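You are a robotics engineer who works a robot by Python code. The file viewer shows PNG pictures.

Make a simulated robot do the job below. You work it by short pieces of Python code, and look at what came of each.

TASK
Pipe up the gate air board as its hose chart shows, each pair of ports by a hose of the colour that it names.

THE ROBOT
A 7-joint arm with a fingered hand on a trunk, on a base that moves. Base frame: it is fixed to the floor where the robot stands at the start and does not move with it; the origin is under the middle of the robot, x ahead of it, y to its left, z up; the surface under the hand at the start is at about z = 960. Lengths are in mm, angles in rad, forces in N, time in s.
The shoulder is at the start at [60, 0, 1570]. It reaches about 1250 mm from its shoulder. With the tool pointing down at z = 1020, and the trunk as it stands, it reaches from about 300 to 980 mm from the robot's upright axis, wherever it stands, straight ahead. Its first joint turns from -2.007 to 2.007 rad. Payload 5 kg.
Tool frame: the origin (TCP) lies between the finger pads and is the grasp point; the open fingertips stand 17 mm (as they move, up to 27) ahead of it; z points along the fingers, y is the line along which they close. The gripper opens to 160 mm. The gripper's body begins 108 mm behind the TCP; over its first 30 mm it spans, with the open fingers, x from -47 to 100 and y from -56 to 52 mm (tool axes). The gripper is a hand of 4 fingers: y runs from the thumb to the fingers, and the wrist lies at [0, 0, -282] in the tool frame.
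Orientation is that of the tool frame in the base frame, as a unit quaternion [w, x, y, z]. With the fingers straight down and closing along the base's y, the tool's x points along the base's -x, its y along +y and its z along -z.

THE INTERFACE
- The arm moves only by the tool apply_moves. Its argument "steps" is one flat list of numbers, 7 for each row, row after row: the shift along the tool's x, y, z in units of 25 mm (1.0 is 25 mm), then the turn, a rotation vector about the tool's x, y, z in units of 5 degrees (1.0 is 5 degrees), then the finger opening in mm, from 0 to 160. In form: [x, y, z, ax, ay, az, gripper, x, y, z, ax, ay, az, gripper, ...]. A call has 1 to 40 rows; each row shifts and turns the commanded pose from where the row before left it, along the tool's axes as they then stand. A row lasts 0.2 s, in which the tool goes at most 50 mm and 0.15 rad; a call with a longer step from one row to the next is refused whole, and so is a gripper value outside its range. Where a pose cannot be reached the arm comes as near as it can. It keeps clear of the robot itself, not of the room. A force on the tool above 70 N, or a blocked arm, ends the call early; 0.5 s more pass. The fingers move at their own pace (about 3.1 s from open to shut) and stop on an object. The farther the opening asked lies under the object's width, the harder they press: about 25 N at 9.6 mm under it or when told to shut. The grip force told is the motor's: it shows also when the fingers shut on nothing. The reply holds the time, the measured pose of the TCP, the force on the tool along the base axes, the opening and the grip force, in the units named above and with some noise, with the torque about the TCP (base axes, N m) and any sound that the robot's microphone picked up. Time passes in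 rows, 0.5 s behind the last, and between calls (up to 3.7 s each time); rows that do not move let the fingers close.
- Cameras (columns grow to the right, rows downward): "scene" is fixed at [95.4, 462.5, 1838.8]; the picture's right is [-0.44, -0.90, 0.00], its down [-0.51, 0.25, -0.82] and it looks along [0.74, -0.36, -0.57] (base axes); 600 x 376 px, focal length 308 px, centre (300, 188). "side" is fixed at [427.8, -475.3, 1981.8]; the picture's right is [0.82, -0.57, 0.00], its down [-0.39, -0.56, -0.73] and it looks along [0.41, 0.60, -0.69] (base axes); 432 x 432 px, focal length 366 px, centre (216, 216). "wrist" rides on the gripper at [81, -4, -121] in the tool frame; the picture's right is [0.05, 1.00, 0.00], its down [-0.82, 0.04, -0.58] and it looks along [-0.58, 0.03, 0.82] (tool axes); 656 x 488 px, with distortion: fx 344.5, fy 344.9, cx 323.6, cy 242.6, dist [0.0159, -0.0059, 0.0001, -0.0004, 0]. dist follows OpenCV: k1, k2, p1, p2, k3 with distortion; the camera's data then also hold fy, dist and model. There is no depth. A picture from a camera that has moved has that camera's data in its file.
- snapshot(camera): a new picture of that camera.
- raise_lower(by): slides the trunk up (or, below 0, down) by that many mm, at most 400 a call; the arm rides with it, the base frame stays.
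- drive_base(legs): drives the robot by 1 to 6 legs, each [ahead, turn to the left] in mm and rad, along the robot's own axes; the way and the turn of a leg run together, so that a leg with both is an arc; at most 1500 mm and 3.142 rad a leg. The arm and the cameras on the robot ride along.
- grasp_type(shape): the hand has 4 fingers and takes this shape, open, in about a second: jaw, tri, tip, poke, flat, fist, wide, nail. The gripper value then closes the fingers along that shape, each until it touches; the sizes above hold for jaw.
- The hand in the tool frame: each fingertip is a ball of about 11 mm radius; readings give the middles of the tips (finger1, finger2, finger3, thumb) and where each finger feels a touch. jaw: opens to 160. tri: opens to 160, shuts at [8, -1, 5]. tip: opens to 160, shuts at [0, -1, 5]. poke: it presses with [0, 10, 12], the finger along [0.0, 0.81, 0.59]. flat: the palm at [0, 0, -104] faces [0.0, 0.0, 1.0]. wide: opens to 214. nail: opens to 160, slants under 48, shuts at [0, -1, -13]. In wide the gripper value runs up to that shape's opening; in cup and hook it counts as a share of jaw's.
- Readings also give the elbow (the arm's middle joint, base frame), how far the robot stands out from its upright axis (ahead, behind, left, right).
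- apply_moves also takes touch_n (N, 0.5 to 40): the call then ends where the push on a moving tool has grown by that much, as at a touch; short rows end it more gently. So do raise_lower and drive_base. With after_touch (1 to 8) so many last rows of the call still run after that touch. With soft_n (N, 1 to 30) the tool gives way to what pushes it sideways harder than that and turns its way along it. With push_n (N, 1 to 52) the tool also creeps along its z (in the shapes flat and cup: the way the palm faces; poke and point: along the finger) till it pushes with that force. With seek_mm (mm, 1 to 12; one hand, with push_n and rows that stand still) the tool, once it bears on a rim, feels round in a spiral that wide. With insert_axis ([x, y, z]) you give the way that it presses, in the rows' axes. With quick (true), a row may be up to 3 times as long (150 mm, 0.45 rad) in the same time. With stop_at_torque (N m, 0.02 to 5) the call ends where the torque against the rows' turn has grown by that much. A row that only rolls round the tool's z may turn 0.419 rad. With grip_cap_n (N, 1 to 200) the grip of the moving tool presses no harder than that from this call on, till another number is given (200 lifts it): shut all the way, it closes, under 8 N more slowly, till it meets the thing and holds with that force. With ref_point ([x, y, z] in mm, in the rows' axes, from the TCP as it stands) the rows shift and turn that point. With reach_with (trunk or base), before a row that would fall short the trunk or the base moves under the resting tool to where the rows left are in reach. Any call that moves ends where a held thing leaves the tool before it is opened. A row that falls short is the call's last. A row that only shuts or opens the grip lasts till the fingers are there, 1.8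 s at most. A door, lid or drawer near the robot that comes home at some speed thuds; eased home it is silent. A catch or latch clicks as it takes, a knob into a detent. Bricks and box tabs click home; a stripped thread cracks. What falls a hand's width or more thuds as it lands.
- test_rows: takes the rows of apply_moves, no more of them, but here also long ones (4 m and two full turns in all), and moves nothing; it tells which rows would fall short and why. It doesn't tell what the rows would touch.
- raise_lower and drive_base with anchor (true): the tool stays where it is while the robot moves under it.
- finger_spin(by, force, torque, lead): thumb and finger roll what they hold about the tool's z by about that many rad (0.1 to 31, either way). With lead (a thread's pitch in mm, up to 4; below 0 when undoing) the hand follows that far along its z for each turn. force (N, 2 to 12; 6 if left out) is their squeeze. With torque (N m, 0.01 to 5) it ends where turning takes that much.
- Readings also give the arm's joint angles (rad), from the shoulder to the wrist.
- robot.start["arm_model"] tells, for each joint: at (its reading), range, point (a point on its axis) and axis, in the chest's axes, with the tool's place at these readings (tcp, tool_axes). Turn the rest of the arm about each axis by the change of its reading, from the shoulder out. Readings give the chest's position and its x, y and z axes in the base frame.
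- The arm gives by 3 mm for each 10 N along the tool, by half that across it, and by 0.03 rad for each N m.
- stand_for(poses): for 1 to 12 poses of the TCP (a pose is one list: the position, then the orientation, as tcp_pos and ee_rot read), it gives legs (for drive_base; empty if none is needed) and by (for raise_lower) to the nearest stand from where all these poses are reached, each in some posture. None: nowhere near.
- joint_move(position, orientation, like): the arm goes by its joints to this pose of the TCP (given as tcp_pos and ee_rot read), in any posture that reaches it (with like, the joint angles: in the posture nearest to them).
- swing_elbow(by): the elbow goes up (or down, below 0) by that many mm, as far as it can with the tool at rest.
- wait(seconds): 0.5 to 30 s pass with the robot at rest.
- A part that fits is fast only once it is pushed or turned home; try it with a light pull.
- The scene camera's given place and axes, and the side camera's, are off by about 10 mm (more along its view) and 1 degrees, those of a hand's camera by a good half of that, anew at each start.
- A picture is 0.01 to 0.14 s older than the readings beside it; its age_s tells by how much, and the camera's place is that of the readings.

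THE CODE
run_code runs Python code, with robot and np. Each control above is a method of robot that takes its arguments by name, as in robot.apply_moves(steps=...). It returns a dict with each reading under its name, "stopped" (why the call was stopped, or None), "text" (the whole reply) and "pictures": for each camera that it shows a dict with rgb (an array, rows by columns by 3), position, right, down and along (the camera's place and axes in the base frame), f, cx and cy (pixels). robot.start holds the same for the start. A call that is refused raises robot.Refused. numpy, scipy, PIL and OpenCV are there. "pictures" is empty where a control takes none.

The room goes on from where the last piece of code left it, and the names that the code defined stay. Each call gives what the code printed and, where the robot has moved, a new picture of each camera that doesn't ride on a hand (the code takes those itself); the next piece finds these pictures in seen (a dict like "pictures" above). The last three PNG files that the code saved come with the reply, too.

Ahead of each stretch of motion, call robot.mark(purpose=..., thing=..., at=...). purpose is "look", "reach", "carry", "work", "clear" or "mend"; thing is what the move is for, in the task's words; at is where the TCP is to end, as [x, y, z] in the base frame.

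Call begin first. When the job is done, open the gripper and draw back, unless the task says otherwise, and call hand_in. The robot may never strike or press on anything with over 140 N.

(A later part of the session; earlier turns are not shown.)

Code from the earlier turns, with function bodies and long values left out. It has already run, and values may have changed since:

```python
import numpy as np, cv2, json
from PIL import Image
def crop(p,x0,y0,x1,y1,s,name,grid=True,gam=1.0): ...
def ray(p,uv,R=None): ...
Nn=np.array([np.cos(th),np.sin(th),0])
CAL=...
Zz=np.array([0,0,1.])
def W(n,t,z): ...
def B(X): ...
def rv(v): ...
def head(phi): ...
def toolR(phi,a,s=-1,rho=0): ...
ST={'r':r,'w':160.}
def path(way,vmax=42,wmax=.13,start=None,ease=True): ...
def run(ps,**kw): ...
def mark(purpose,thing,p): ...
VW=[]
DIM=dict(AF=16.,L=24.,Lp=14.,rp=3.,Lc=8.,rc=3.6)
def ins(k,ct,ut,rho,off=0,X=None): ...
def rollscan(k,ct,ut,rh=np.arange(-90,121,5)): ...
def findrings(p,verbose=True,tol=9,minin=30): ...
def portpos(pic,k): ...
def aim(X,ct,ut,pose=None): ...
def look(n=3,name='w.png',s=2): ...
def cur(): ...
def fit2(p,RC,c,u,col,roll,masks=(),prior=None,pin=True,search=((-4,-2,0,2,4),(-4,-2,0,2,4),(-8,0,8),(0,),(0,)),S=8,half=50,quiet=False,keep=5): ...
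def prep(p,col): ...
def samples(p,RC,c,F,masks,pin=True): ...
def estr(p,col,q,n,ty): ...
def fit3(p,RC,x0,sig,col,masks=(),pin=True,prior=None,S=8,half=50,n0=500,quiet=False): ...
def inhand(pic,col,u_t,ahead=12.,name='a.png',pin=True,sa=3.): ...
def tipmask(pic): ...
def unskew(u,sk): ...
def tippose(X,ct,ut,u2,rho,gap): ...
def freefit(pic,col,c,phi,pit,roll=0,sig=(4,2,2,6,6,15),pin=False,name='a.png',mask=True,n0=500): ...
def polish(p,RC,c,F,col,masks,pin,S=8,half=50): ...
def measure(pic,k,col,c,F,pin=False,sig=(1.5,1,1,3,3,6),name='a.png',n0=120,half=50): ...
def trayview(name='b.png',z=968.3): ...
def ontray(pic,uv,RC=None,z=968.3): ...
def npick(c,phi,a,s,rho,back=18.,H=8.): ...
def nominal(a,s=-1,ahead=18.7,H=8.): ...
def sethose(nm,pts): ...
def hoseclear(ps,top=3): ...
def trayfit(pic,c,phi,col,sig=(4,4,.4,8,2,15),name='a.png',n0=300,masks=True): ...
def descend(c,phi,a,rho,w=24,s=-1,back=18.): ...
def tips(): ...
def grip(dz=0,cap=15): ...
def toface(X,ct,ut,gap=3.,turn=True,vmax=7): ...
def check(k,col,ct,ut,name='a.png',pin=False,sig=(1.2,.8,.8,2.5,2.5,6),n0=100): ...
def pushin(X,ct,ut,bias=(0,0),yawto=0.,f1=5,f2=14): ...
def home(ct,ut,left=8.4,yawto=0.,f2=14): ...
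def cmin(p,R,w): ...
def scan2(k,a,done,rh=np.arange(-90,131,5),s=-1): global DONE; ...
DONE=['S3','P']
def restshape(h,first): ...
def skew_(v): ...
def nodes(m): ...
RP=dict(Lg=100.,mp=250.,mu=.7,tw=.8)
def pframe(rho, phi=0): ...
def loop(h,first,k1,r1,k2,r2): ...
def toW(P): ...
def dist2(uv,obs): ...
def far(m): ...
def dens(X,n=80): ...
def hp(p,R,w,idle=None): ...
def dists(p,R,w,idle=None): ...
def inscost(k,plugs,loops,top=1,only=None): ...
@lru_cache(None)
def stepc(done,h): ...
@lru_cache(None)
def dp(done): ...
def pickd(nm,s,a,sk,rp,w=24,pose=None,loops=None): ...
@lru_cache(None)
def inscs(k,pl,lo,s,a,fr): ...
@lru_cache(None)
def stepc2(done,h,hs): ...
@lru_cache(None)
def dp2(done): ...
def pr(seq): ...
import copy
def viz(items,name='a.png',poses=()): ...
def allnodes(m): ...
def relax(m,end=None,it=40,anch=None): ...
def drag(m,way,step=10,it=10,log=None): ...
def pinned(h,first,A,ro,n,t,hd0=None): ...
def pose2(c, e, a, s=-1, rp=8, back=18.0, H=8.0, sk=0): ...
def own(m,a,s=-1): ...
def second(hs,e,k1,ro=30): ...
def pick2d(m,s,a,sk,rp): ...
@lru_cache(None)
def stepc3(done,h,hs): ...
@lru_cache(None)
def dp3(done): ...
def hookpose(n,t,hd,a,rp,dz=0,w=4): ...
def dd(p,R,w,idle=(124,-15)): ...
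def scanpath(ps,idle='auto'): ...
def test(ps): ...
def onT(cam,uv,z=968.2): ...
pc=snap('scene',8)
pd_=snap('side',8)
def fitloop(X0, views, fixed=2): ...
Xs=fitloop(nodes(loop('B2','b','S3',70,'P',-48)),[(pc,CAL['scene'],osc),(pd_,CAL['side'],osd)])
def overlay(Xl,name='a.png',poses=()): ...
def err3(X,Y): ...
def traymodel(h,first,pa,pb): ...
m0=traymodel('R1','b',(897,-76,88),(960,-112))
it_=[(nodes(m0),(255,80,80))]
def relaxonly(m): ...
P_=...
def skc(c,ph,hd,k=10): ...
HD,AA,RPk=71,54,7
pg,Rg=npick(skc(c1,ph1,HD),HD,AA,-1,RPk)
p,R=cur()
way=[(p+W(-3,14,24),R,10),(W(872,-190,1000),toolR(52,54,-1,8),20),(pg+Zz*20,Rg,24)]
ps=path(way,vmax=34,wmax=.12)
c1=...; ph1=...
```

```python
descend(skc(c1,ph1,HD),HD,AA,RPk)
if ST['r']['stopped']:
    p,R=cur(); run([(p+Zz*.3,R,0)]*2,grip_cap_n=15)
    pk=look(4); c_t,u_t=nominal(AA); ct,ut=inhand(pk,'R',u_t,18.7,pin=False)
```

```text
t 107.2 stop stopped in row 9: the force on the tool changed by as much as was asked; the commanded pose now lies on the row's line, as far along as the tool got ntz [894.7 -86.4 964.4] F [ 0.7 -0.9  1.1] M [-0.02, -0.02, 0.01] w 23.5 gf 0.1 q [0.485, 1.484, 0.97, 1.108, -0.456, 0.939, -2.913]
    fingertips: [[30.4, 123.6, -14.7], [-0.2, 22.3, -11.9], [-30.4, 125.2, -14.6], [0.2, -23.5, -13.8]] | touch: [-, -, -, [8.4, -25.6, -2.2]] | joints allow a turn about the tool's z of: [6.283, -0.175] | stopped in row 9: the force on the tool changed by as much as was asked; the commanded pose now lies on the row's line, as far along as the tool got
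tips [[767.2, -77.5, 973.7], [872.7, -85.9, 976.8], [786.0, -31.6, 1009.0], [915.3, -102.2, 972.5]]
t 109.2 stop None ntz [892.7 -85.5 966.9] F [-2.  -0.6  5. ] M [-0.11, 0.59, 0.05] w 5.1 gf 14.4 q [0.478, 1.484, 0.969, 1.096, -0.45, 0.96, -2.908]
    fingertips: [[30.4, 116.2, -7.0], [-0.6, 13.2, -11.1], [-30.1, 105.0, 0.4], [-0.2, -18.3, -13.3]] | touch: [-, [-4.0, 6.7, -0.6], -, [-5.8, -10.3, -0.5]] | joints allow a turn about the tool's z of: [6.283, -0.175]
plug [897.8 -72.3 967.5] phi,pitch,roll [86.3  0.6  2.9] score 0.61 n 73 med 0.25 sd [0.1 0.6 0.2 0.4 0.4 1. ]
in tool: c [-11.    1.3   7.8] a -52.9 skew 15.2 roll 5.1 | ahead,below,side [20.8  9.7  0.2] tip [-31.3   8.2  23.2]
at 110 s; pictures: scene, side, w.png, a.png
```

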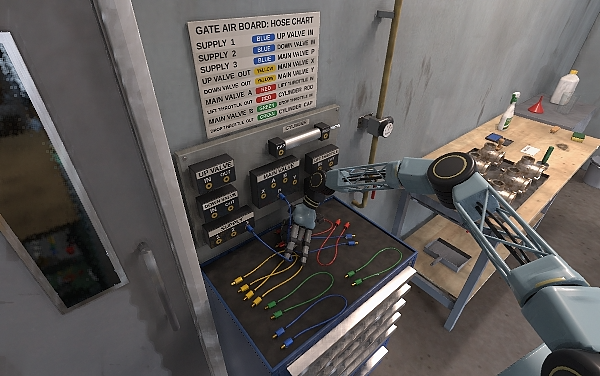

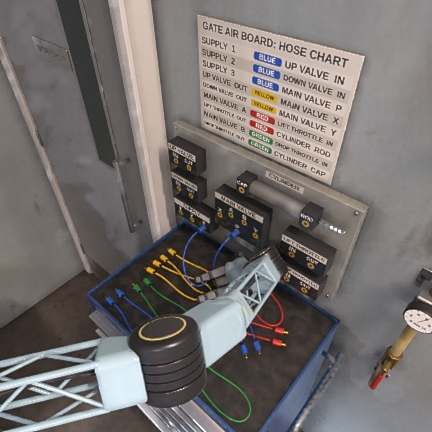

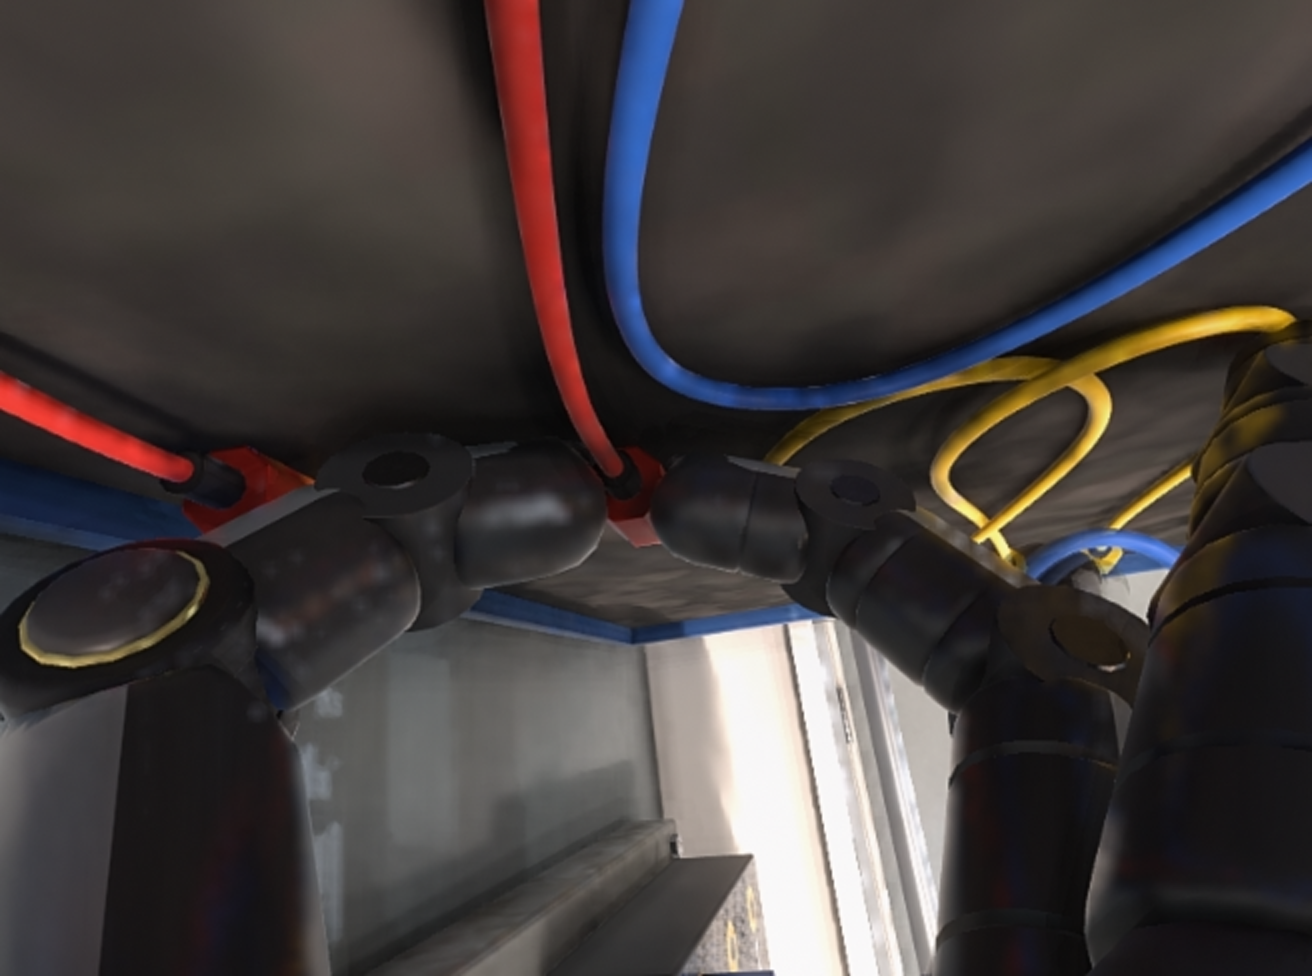

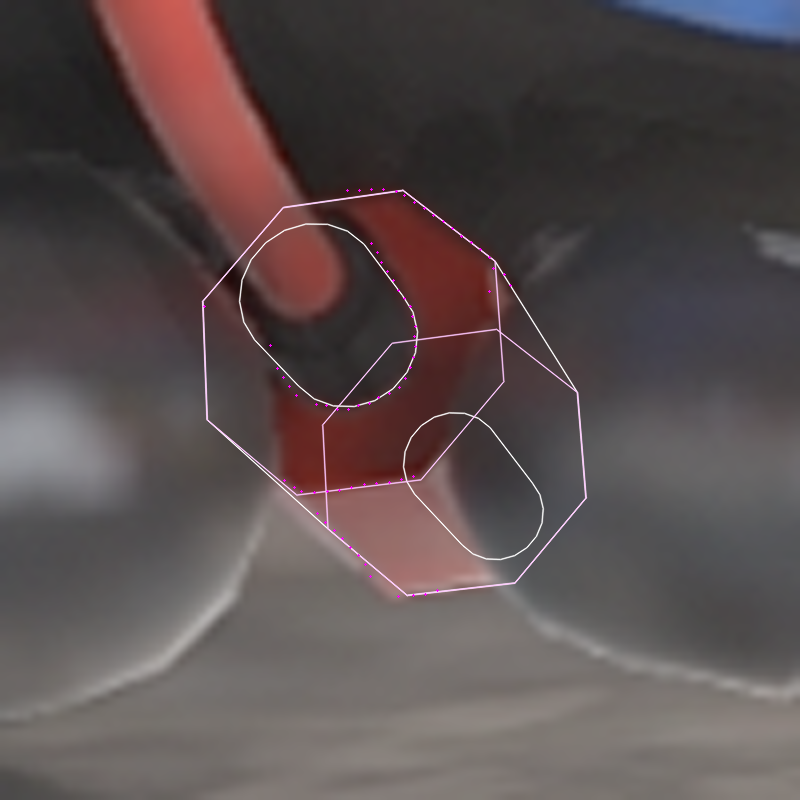

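```python
def held(cn,hd,ro,a,ct,ut=None):
    # pose that puts the held plug's centre at cn (ntz), hand heading hd, hand roll ro
    R=toolR(hd,a,-1,ro); return W(*cn)-R@ct,R
p,R=cur()
pl,Rl=ins('LO',ct,ut,50,40)
way=[(p+W(-1,-2,10),R,0),(*held((888,-112,1000),66,9,AA,ct),0),(*held((868,-200,1045),48,9,AA,ct),0)]
ps=path(way,vmax=30); test(ps)
mark('carry','red hose plug to LIFT THROTTLE OUT',pl); run(ps)
pk=look(4); ct,ut=inhand(pk,'R',unskew(u_t,8),20,pin=False)
```

```text
7 rows [(-10, 'f3', 'SP', 1), (-2, 'f1', 'tray', 0), (2, 'wrist', 'LIFT', 0), (14, 'th', 'DROP', 4), (37, 'th', 'board', 3)] 
  every row is in reach
fingertips at the last pose, as now bent (base frame): [[767.0, 30.0, 1047.0], [870.0, 0.0, 1053.0], [812.0, 68.0, 1071.0], [896.0, -16.0, 1050.0]]
t 110.6 stop stopped in row 3: the held thing left the tool; the commanded pose is now the measured one ntz [890.8 -94.1 978.9] F [ 0.1  0.1 -0.7] M [-0.02, 0.0, 0.02] w 0.0 gf 0.1 q [0.503, 1.457, 0.967, 1.134, -0.447, 0.935, -2.889]
    fingertips: [[29.4, 124.1, -13.5], [-0.3, 5.7, -10.9], [-29.9, 124.1, -14.2], [0.6, -13.0, -13.1]] | joints allow a turn about the tool's z of: [6.283, -0.175] | stopped in row 3: the held thing left the tool; the commanded pose is now the measured one
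plug [893.2 -83.4 974.4] phi,pitch,roll [85.2  9.7  0.7] score 0.38 n 57 med 0.31 sd [0.1 1.  0.6 0.6 1.3 1.4]
in tool: c [-5.6  1.8 10.1] a -62.4 skew 16.3 roll 4.2 | ahead,below,side [16.2 16.6  3.4] tip [-28.    9.2  21.8]
at 111 s; pictures: scene, side, w.png, a.png
```

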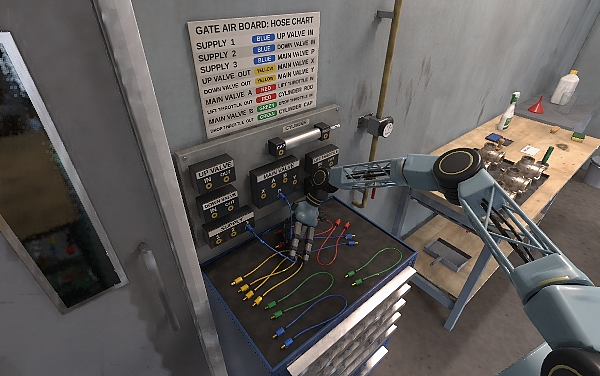

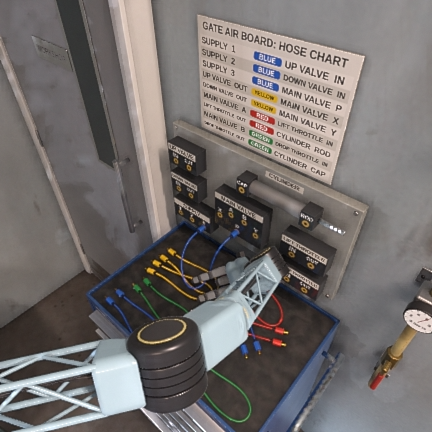

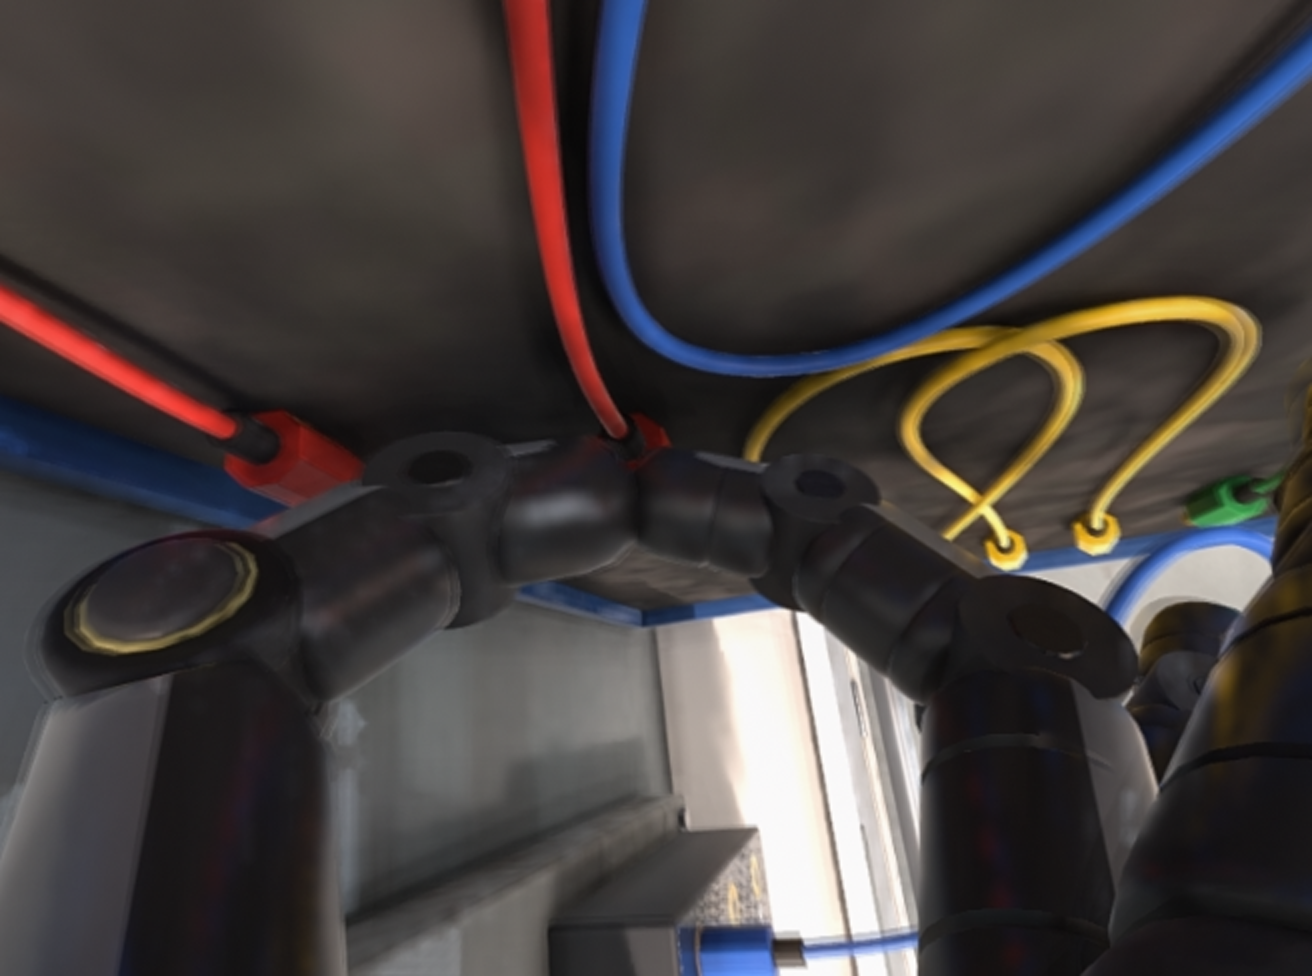

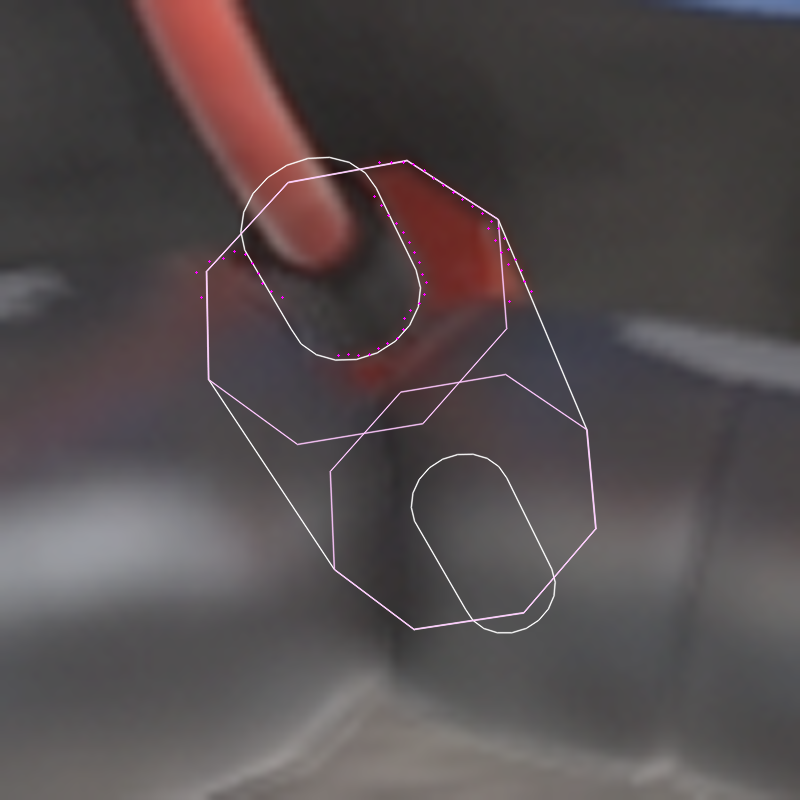

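```python
pg,Rg=npick(W(897,-73,968.2),HD,AA,-1,RPk,back=10,H=10.3)
mark('mend','red hose plug',pg); p,R=cur()
run([(p+Zz*2,R,26),((p+pg+Zz*15)/2,Rg,26),(pg+Zz*13,Rg,26)])
pk=look(3); c1,ph1=trayfit(pk,W(897,-73,968.2),86,'R')
```

```text
t 112.7 stop None ntz [894.1 -74.9 982.2] F [-0.5  0.5  0.3] M [0.01, 0.0, -0.01] w 23.6 gf 0.0 q [0.485, 1.457, 0.974, 1.141, -0.447, 0.929, -2.887]
    fingertips: [[29.4, 124.1, -13.5], [0.0, 23.1, -12.0], [-30.5, 122.6, -13.6], [-0.1, -24.4, -14.1]] | joints allow a turn about the tool's z of: [6.283, -0.349]
plug [895.8 -73.8 967.7] phi,pitch,roll [84.3 -1.4  1.1] score 0.71 n 171 med 0.34 sd [0.  0.3 0.1 0.1 0.2 0.3]
at 113 s; pictures: scene, side, w.png, a.png
```

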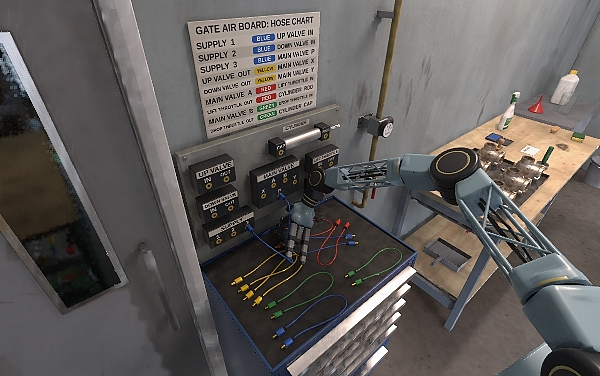

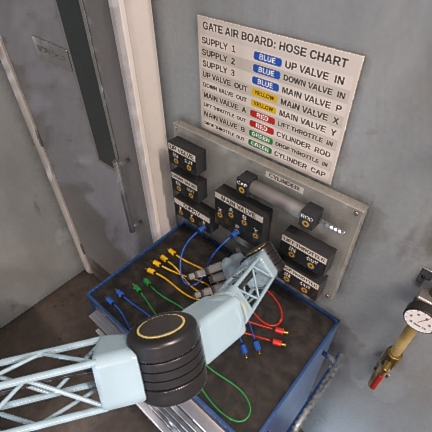

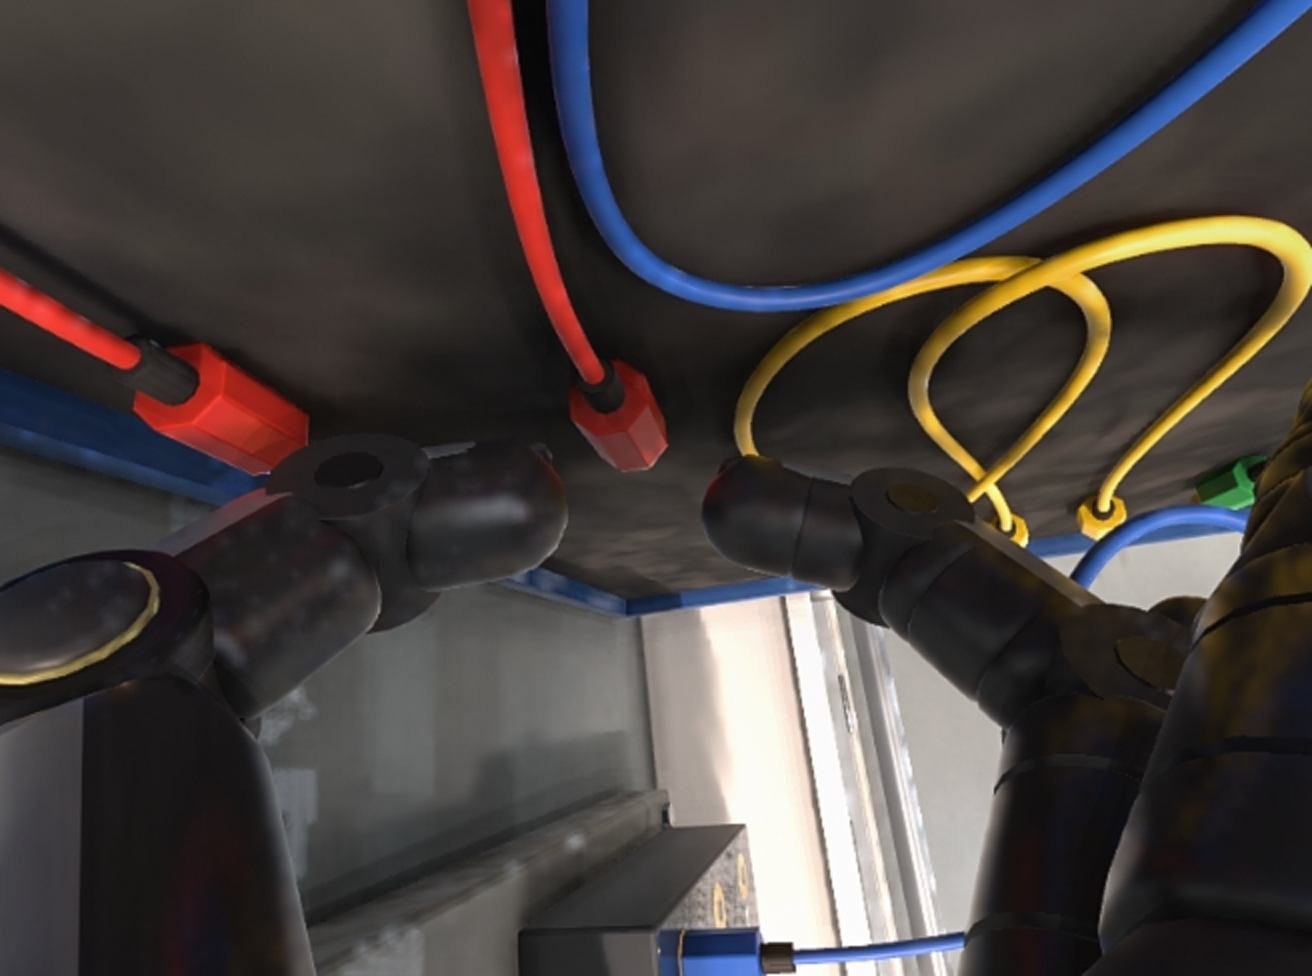

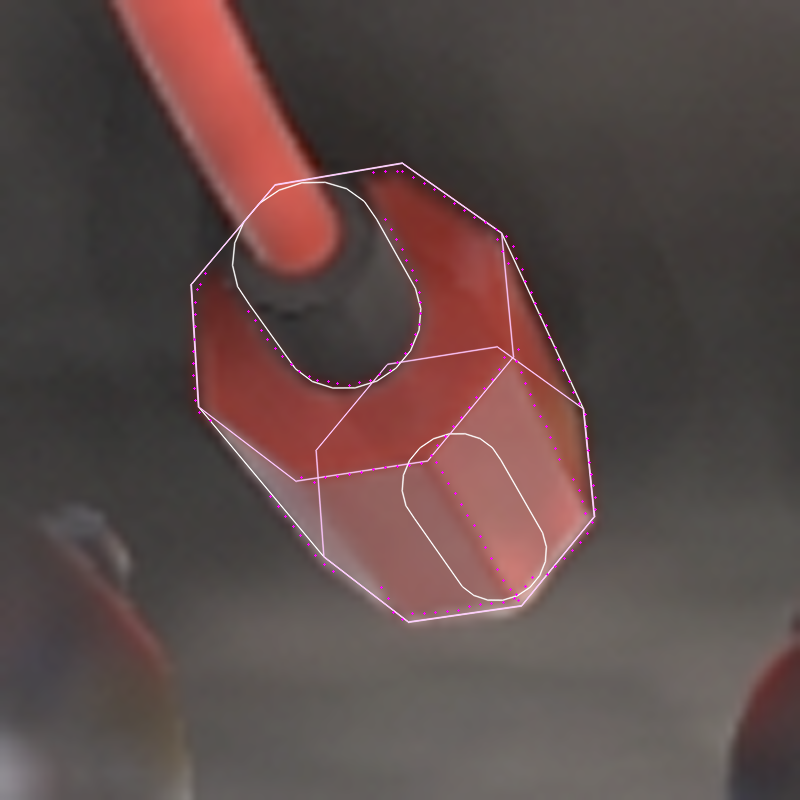

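```python
HD=72
pg,Rg=npick(skc(c1,ph1,HD,3),HD,AA,-1,RPk,back=10.5,H=9.9)
ps=path([(pg+Zz*3,Rg,26)],vmax=5,wmax=.05,ease=False)+[(pg+Zz*.8,Rg,26),(pg,Rg,26),(pg,Rg,26),(pg,Rg,0),(pg,Rg,0)]
c_t,u_t=nominal(AA,-1,10.5,11)
way=[(*held((890,-105,1000),68,9,AA,c_t),0),(*held((868,-200,1045),48,9,AA,c_t),0)]
ps+=[(pg+Zz*3,Rg,0),(pg+Zz*9,Rg,0)]+path(way,vmax=28,start=(pg+Zz*9,Rg)); ps=[(a_,b_,c_ if i<len(ps)-9 and c_>20 else 0) for i,(a_,b_,c_) in enumerate(ps)]
k0=[i for i,x in enumerate(ps) if x[2]==0][0]; ps=ps[:k0]+[(a_,b_,0) for a_,b_,c_ in ps[k0:]]
print([round(x[2]) for x in ps],[round(x[0][2]) for x in ps])
run(ps,grip_cap_n=15)
pk=look(4); ct,ut=inhand(pk,'R',u_t,11,pin=False)
```

```text
[26, 26, 26, 26, 26, 26, 0, 0, 0, 0, 0, 0, 0, 0, 0, 0, 0] [978, 975, 971, 969, 968, 968, 968, 968, 971, 977, 984, 998, 1010, 1021, 1031, 1042, 1046]
t 117.5 stop None ntz [ 865.2 -202.9 1045.3] F [0.1 1.3 0.3] M [-0.01, 0.02, -0.02] w 6.3 gf 15.0 q [0.709, 1.297, 0.941, 1.358, -0.372, 0.735, -2.653]
    fingertips: [[29.7, 106.0, 0.5], [0.1, 13.0, -10.8], [-30.4, 99.7, 2.9], [0.0, -18.2, -13.1]] | touch: [-, [1.0, 5.8, -1.1], -, [2.9, -9.6, -0.9]] | joints allow a turn about the tool's z of: [6.283, -0.698]
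plug [ 871.4 -195.6 1042.3] phi,pitch,roll [55.4  0.5  4. ] score 0.65 n 86 med 0.16 sd [0.2 0.4 0.1 0.3 0.2 0.8]
in tool: c [-5.8 -0.7  7.7] a -53.2 skew 7.1 roll 4.6 | ahead,below,side [16.6 12.2  1. ] tip [-26.8   2.5  23.4]
at 118 s; pictures: scene, side, w.png, a.png
```

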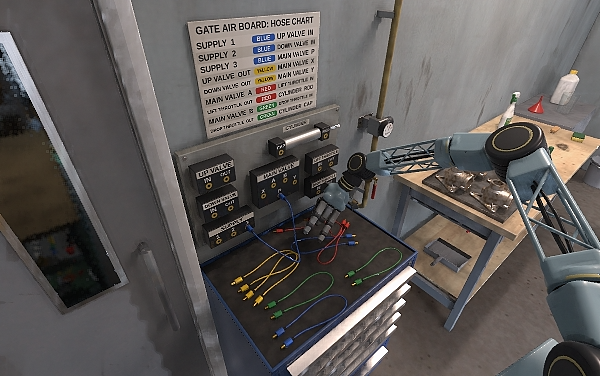

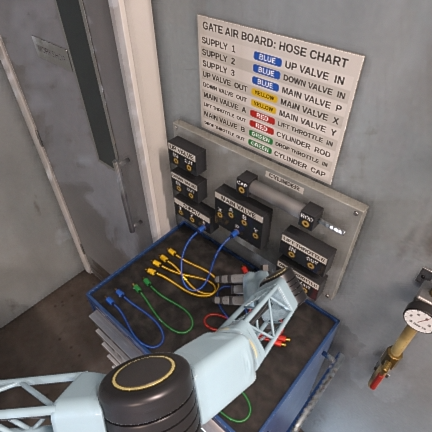

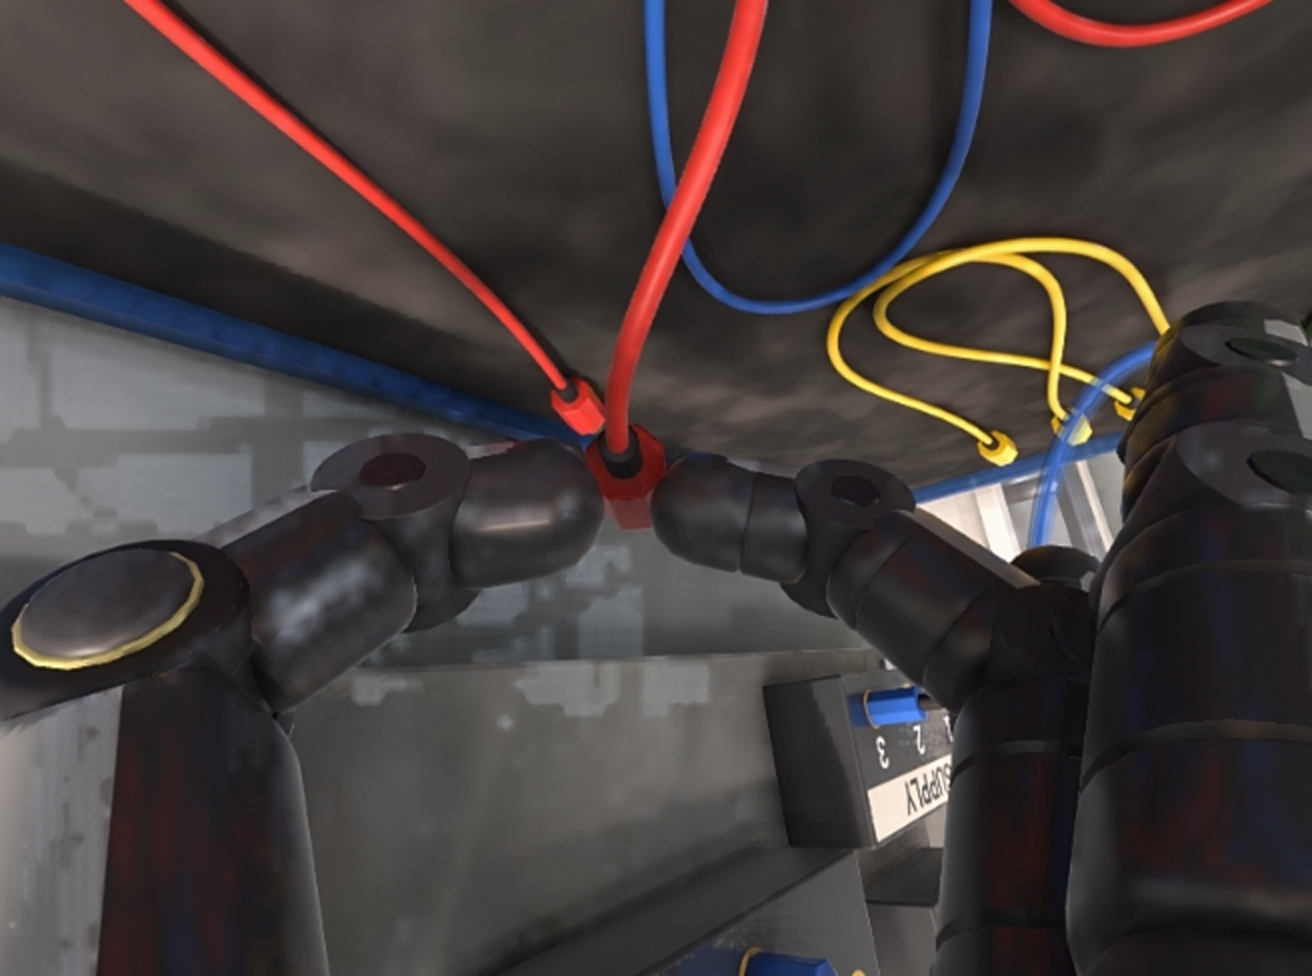

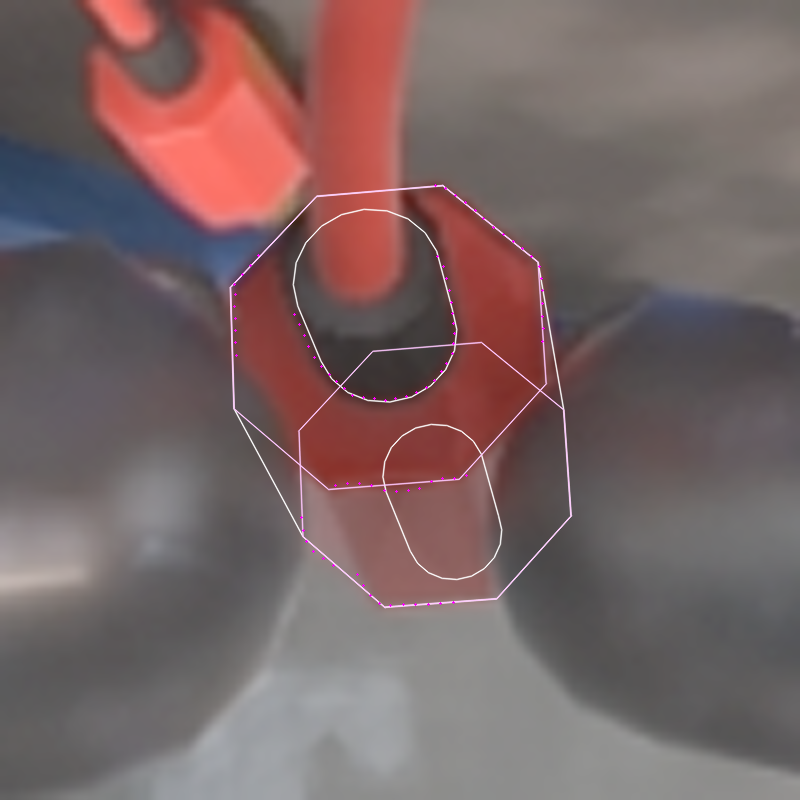

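```python
for i in(-2,-4,-5):
    v=VW[i]; print('pic',i,B(v['tcp'][0]).round(1))
    cc,FF=freefit(v,'R',W(896.5,-74,968.2),86,0,sig=(4,4,3,4,3,8),pin=False,name=None,n0=200)
pk=look(8,None)
for ah,sa in((11,.3),(14,.3),(17,.3),(14,6)): inhand(pk,'R',unskew(u_t,5),ah,pin=False,sa=sa,name=None)
crop(pk,285,200,345,275,14,'a.png',gam=.6)
```

```text
pic -2 [894.1 -74.1 981.8]
plug [895.9 -73.4 967.5] phi,pitch,roll [84.3 -1.4  1.1] score 0.72 n 170 med 0.32 sd [0.  0.3 0.1 0.1 0.2 0.3]
pic -4 [894.7 -85.5 967.3]
plug [897.8 -72.4 967.6] phi,pitch,roll [86.4  0.7  3.4] score 0.63 n 74 med 0.25 sd [0.1 0.6 0.2 0.4 0.4 1. ]
pic -5 [892.9 -84.7 985. ]
plug [896.7 -73.6 966.9] phi,pitch,roll [87.2 -1.4  2. ] score 0.72 n 163 med 0.26 sd [0.  0.4 0.2 0.2 0.2 0.3]
plug [ 868.2 -199.8 1043.9] phi,pitch,roll [55.5 -0.4  6. ] score 0.64 n 76 med 0.3 sd [0.1 0.2 0.1 0.3 0.2 1. ]
in tool: c [-2.5 -0.9  3.3] a -52.4 skew 7.0 roll 2.7 | ahead,below,side [11.4 10.5  1.3] tip [-23.2   2.3  19.3]
plug [ 870.  -197.3 1043.1] phi,pitch,roll [55.7  0.1  4. ] score 0.67 n 86 med 0.25 sd [0.1 0.2 0.1 0.3 0.2 0.8]
in tool: c [-4.4 -0.7  5.8] a -52.9 skew 7.3 roll 4.7 | ahead,below,side [14.4 11.4  1.1] tip [-25.3   2.6  21.6]
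plug [ 871.7 -195.2 1042.2] phi,pitch,roll [55.4  0.5  3.6] score 0.67 n 86 med 0.17 sd [0.1 0.2 0.1 0.3 0.2 0.7]
in tool: c [-6.1 -0.7  8.1] a -53.3 skew 7.1 roll 5.0 | ahead,below,side [17.  12.4  0.9] tip [-27.1   2.6  23.7]
plug [ 871.6 -195.4 1042.3] phi,pitch,roll [55.4  0.5  3.6] score 0.67 n 86 med 0.16 sd [0.2 0.4 0.1 0.3 0.2 0.7]
in tool: c [-6.  -0.7  7.9] a -53.3 skew 7.1 roll 5.1 | ahead,below,side [16.8 12.3  1. ] tip [-27.    2.6  23.6]
at 118 s; pictures: a.png
```

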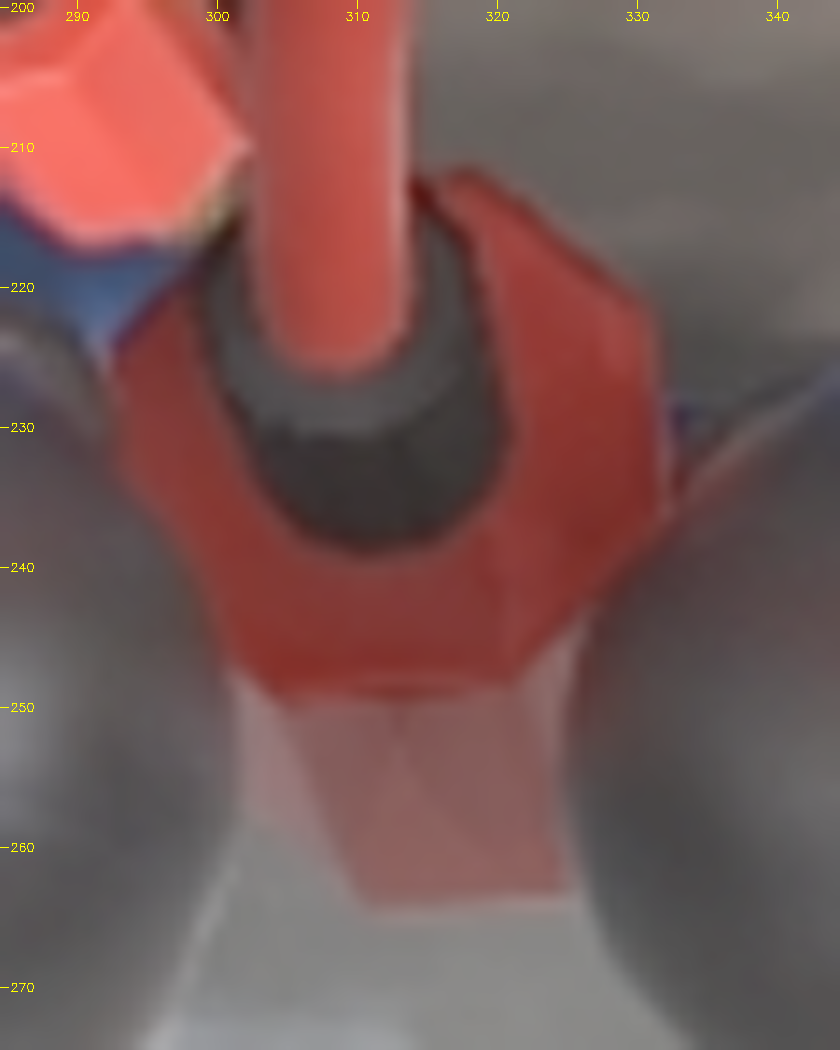

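```python
ct,ut=inhand(pk,'R',unskew(u_t,5),16,pin=False,name=None)
rollscan('LO',ct,ut,np.arange(20,100,10))
RO=55
pl,Rl=ins('LO',ct,ut,RO,40)
way=[(*held((868,-300,1125),20,28,AA,ct),0),(pl,Rl,0)]
ps=path(way,vmax=34,wmax=.12)
def measure1(k,col,u_t,ahead,name='a.png'):
    pk=look(4); findrings(pk); ct,ut=inhand(pk,col,u_t,ahead,pin=False,name=name); X=portpos(pk,k); aim(X,ct,ut); return X,ct,ut
if test(ps):
    mark('carry','red hose plug to LIFT THROTTLE OUT',ins('LO',ct,ut,RO,0)[0]); run(ps); X,ct,ut=measure1('LO','R',ut,16.5)
```

```text
plug [ 871.6 -195.4 1042.3] phi,pitch,roll [55.4  0.5  3.6] score 0.67 n 86 med 0.16 sd [0.2 0.4 0.1 0.3 0.2 0.7]
in tool: c [-6.  -0.7  7.9] a -53.3 skew 7.1 roll 5.1 | ahead,below,side [16.8 12.3  1. ] tip [-27.    2.6  23.6]
LO 20:-13(f3-LIFT) 30:-1(f3-LIFT) 40:10 50:8 60:12 70:13 80:13 90:13
13 rows [(16, 'th', 'DROP', 0), (22, 'f3', 'LIFT', 10), (25, 'f3', 'RODb', 12), (33, 'f3', 'SP', 0)] 
  every row is in reach
fingertips at the last pose, as now bent (base frame): [[896.0, -64.0, 1302.0], [918.0, -130.0, 1233.0], [951.0, -86.0, 1308.0], [917.0, -148.0, 1207.0]]
t 121.1 stop None ntz [ 866.3 -344.3 1216. ] F [0.1 0.9 0.4] M [-0.1, 0.0, 0.01] w 5.6 gf 15.3 q [0.949, 1.257, 1.023, 1.278, 0.183, 0.848, -1.923]
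    fingertips: [[29.7, 106.0, 0.5], [0.9, 12.4, -11.7], [-30.4, 99.7, 2.9], [0.0, -18.2, -13.1]] | touch: [-, [0.5, 5.7, -2.1], -, [1.8, -10.4, 0.0]] | joints allow a turn about the tool's z of: [5.411, -1.745]
B [ 2.2 -0.6] dr0.0 n39; Y [ 1.9 -0.6] dr0.1 n48; LI [ 2.3 -0.6] dr0.1 n48; TI [ 2.6 -0.8] dr0.1 n48; TO [ 2.6 -0.3] dr0.2 n48; 
plug [ 872.1 -345.3 1213.5] phi,pitch,roll [-10.8  -0.6  14. ] score 0.63 n 94 med 0.13 sd [0.4 0.2 0.1 0.2 0.3 0.8]
in tool: c [-5.8 -1.8  5.4] a -62.3 skew 1.3 roll 0.6 | ahead,below,side [13.9 12.8  1. ] tip [-29.2  -1.2  17.6]
port LO [ 927.2 -341.8 1214.3] shift [0.1 1.1 1.1] ['B', 'Y', 'LI', 'TI', 'TO']
pin tip - port (n,t,z) [-29.2  -8.4  -1.1] yaw,pitch -10.8 -0.6
at 122 s; pictures: scene, side, w.png, a.png
```

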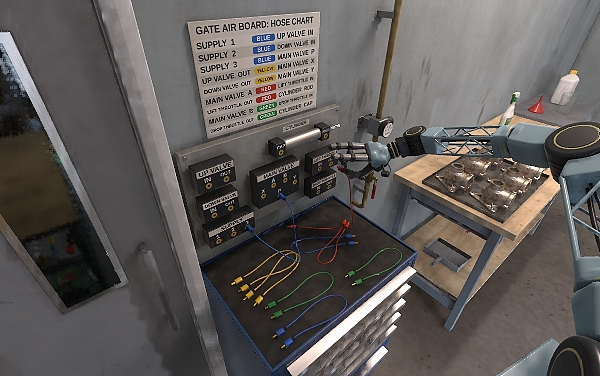

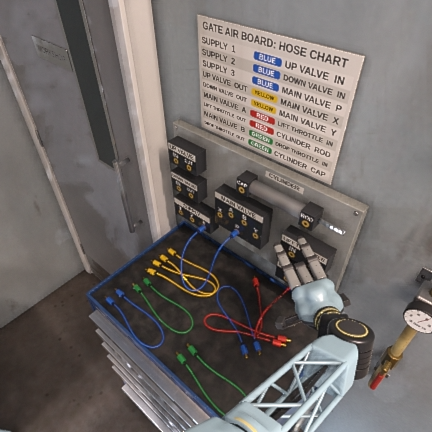

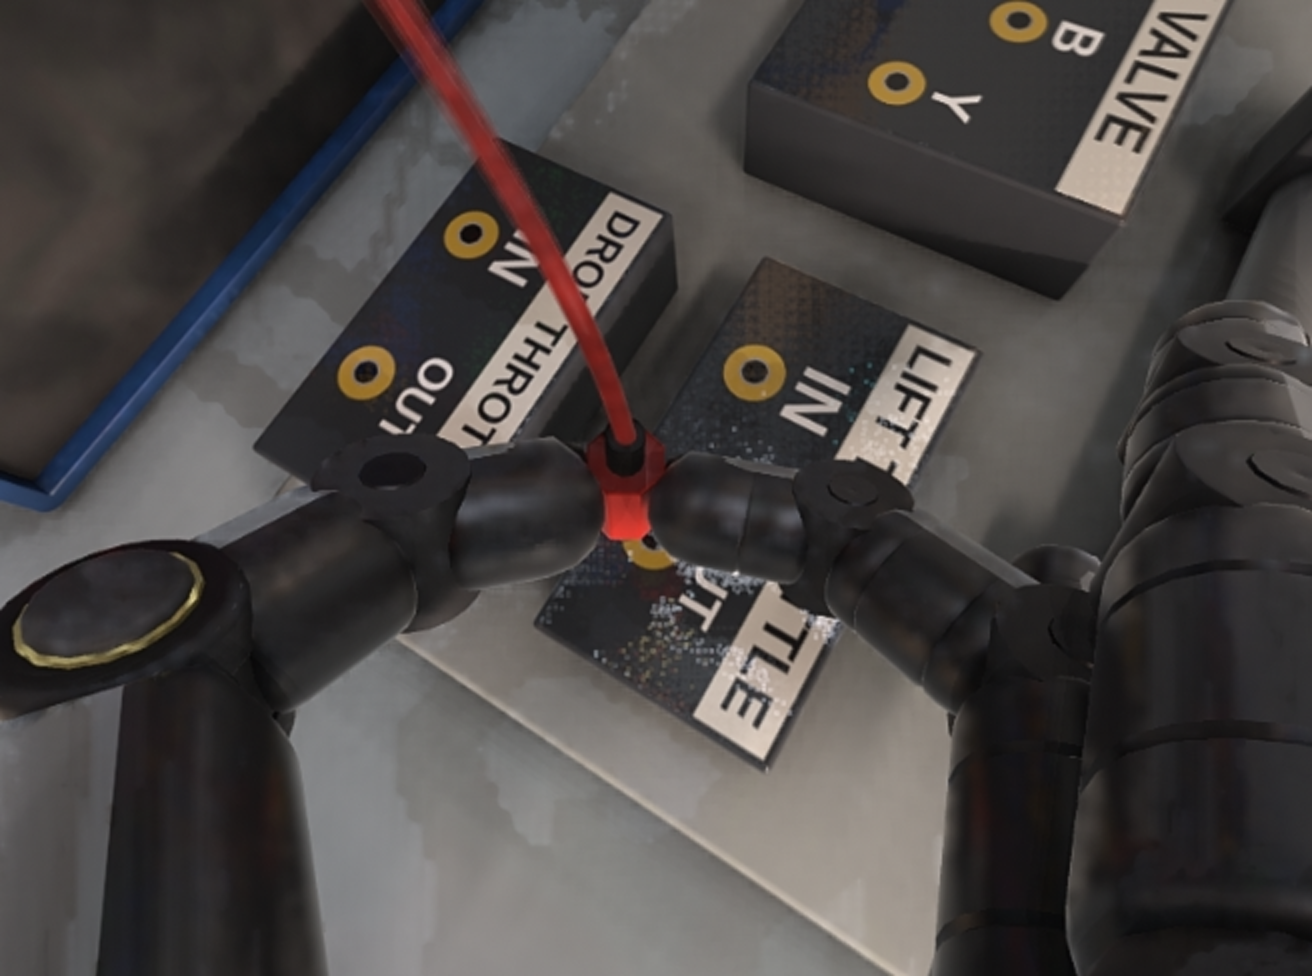

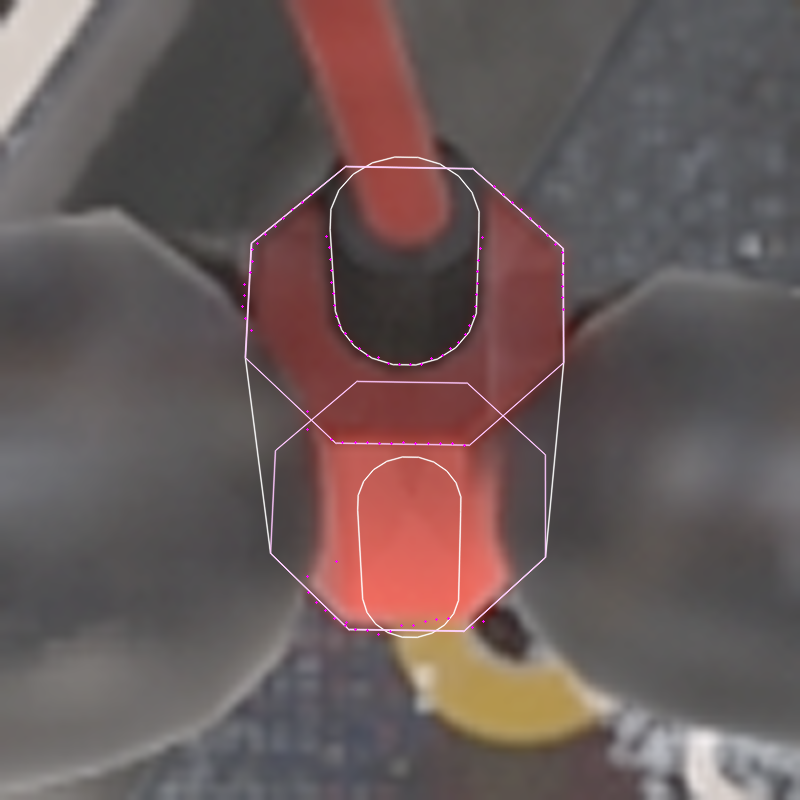

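```python
def tri2(uv1,uv2):
    A=[];b=[]
    for p,cam,uv in((pc,'scene',uv1),(pd_,'side',uv2)):
        RC=CAL[cam]; d=ray(p,uv,RC[0]); M=np.eye(3)-np.outer(d,d); A.append(M); b.append(M@RC[1])
    return B(np.linalg.lstsq(np.vstack(A),np.concatenate(b),rcond=None)[0]).round()
print('gauge',tri2((386,128),(421,323)),'valve handle',tri2((374,190),(376,381)))
p,R=cur(); R1=rv(np.cross(R@ut,Nn))@R
for dep in(7,14): print(dep,dd(X+Nn*dep-R1@(ct+ut*26.4),R1,10,None))
toface(X,ct,ut,gap=4.); X,ct,ut=check('LO','R',ct,ut); aim(X,ct,ut)
```

```text
gauge [ 883. -618. 1296.] valve handle [ 886. -613.  983.]
7 ([(8, 'f3', 'RODb'), (19, 'nails', 'LIFT')], [(203, 'f1', 'SP')])
14 ([(6, 'f3', 'RODb'), (12, 'nails', 'LIFT')], [(203, 'f1', 'SP')])
t 123.5 stop None ntz [ 890.6 -342.4 1216.4] F [ 0.1 -0.5  0.1] M [-0.01, -0.01, 0.02] w 5.6 gf 14.8 q [0.813, 1.339, 1.011, 0.988, 0.129, 1.145, -1.958]
    fingertips: [[29.7, 106.0, 0.5], [0.9, 12.4, -11.7], [-30.4, 99.7, 2.9], [0.0, -18.2, -13.1]] | touch: [-, [0.1, 5.8, -2.4], -, [1.8, -10.1, -1.5]] | joints allow a turn about the tool's z of: [5.236, -1.396]
A [0.7 1.3] dr-0.0 n48; B [1.2 1.2] dr-0.0 n48; Y [1. 1.] dr0.1 n48; LI [1.8 0.7] dr0.0 n48; LO(bad) [1.1 3.3] dr-1.9 n16; TI [2.8 0.7] dr-0.0 n48; TO [3.1 0.9] dr0.1 n46; 
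port LO [ 927.9 -342.2 1214.2] shift [0.8 0.7 1. ] ['A', 'B', 'Y', 'LI', 'TI', 'TO']
plug [ 897.3 -342.1 1214.2] phi,pitch,roll [-0.   1.8 17.3] score 0.62 n 108 med 0.23 sd [0.3 0.2 0.1 0.2 0.3 0.5]
tip-port [-4.2  0.1  0.8] ahead 13.6
pin tip - port (n,t,z) [-4.2  0.1  0.8] yaw,pitch -0.0 1.8
at 124 s; pictures: scene, side, a.png
```

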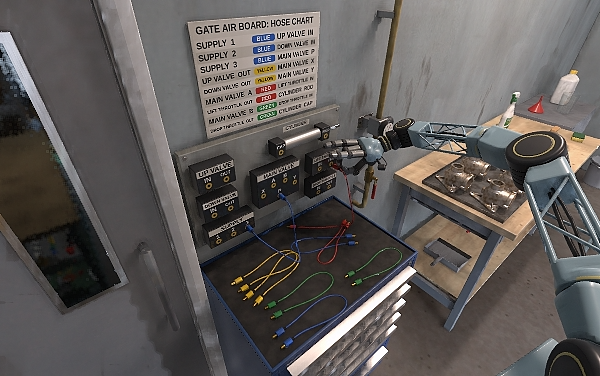

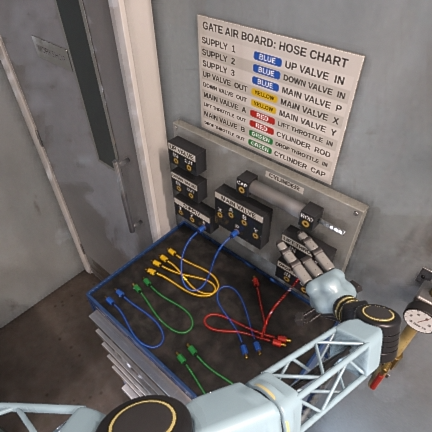

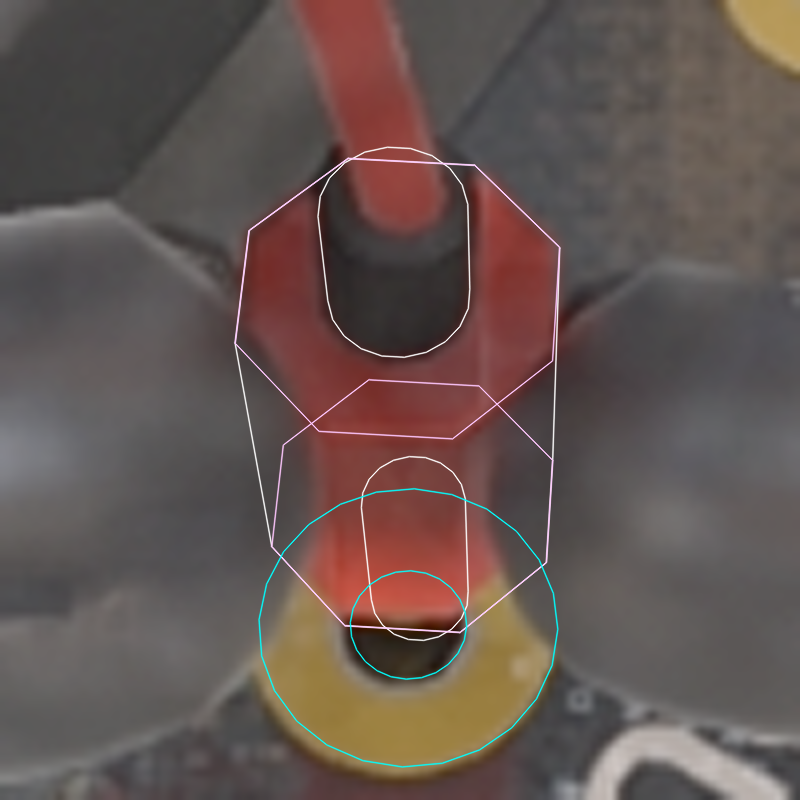

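```python
pk=look(10,None); findrings(pk)
a=pk['rgb'].astype(np.float32); Y=a@[.299,.587,.114]; Cr=(a[...,0]-Y)*.713
def up(A,x0=285,y0=205,x1=345,y1=295,s=10): return cv2.resize(A[y0:y1,x0:x1].astype(np.float32),None,fx=s,fy=s,interpolation=cv2.INTER_CUBIC)
yy=np.clip(up(Y)/130,0,1)**.7*255; cr=np.clip(up(Cr)*3+60,0,255)
im=np.hstack([np.dstack([yy]*3),np.dstack([cr]*3)]).astype(np.uint8)
Image.fromarray(im).save('a.png')
print(DIM)
```

```text
A [0.7 1.3] dr-0.0 n48; B [1.2 1.3] dr-0.0 n48; Y [1.  1.1] dr0.1 n48; LI [1.8 0.7] dr0.0 n48; LO(bad) [1.8 2.3] dr-0.9 n18; TI [2.7 0.7] dr-0.0 n48; TO [3.1 0.9] dr0.1 n46; 
{'AF': 15.7, 'L': 24, 'Lp': 14.4, 'rp': 3.0, 'Lc': 8.0, 'rc': 3.55}
at 124 s; pictures: a.png
```

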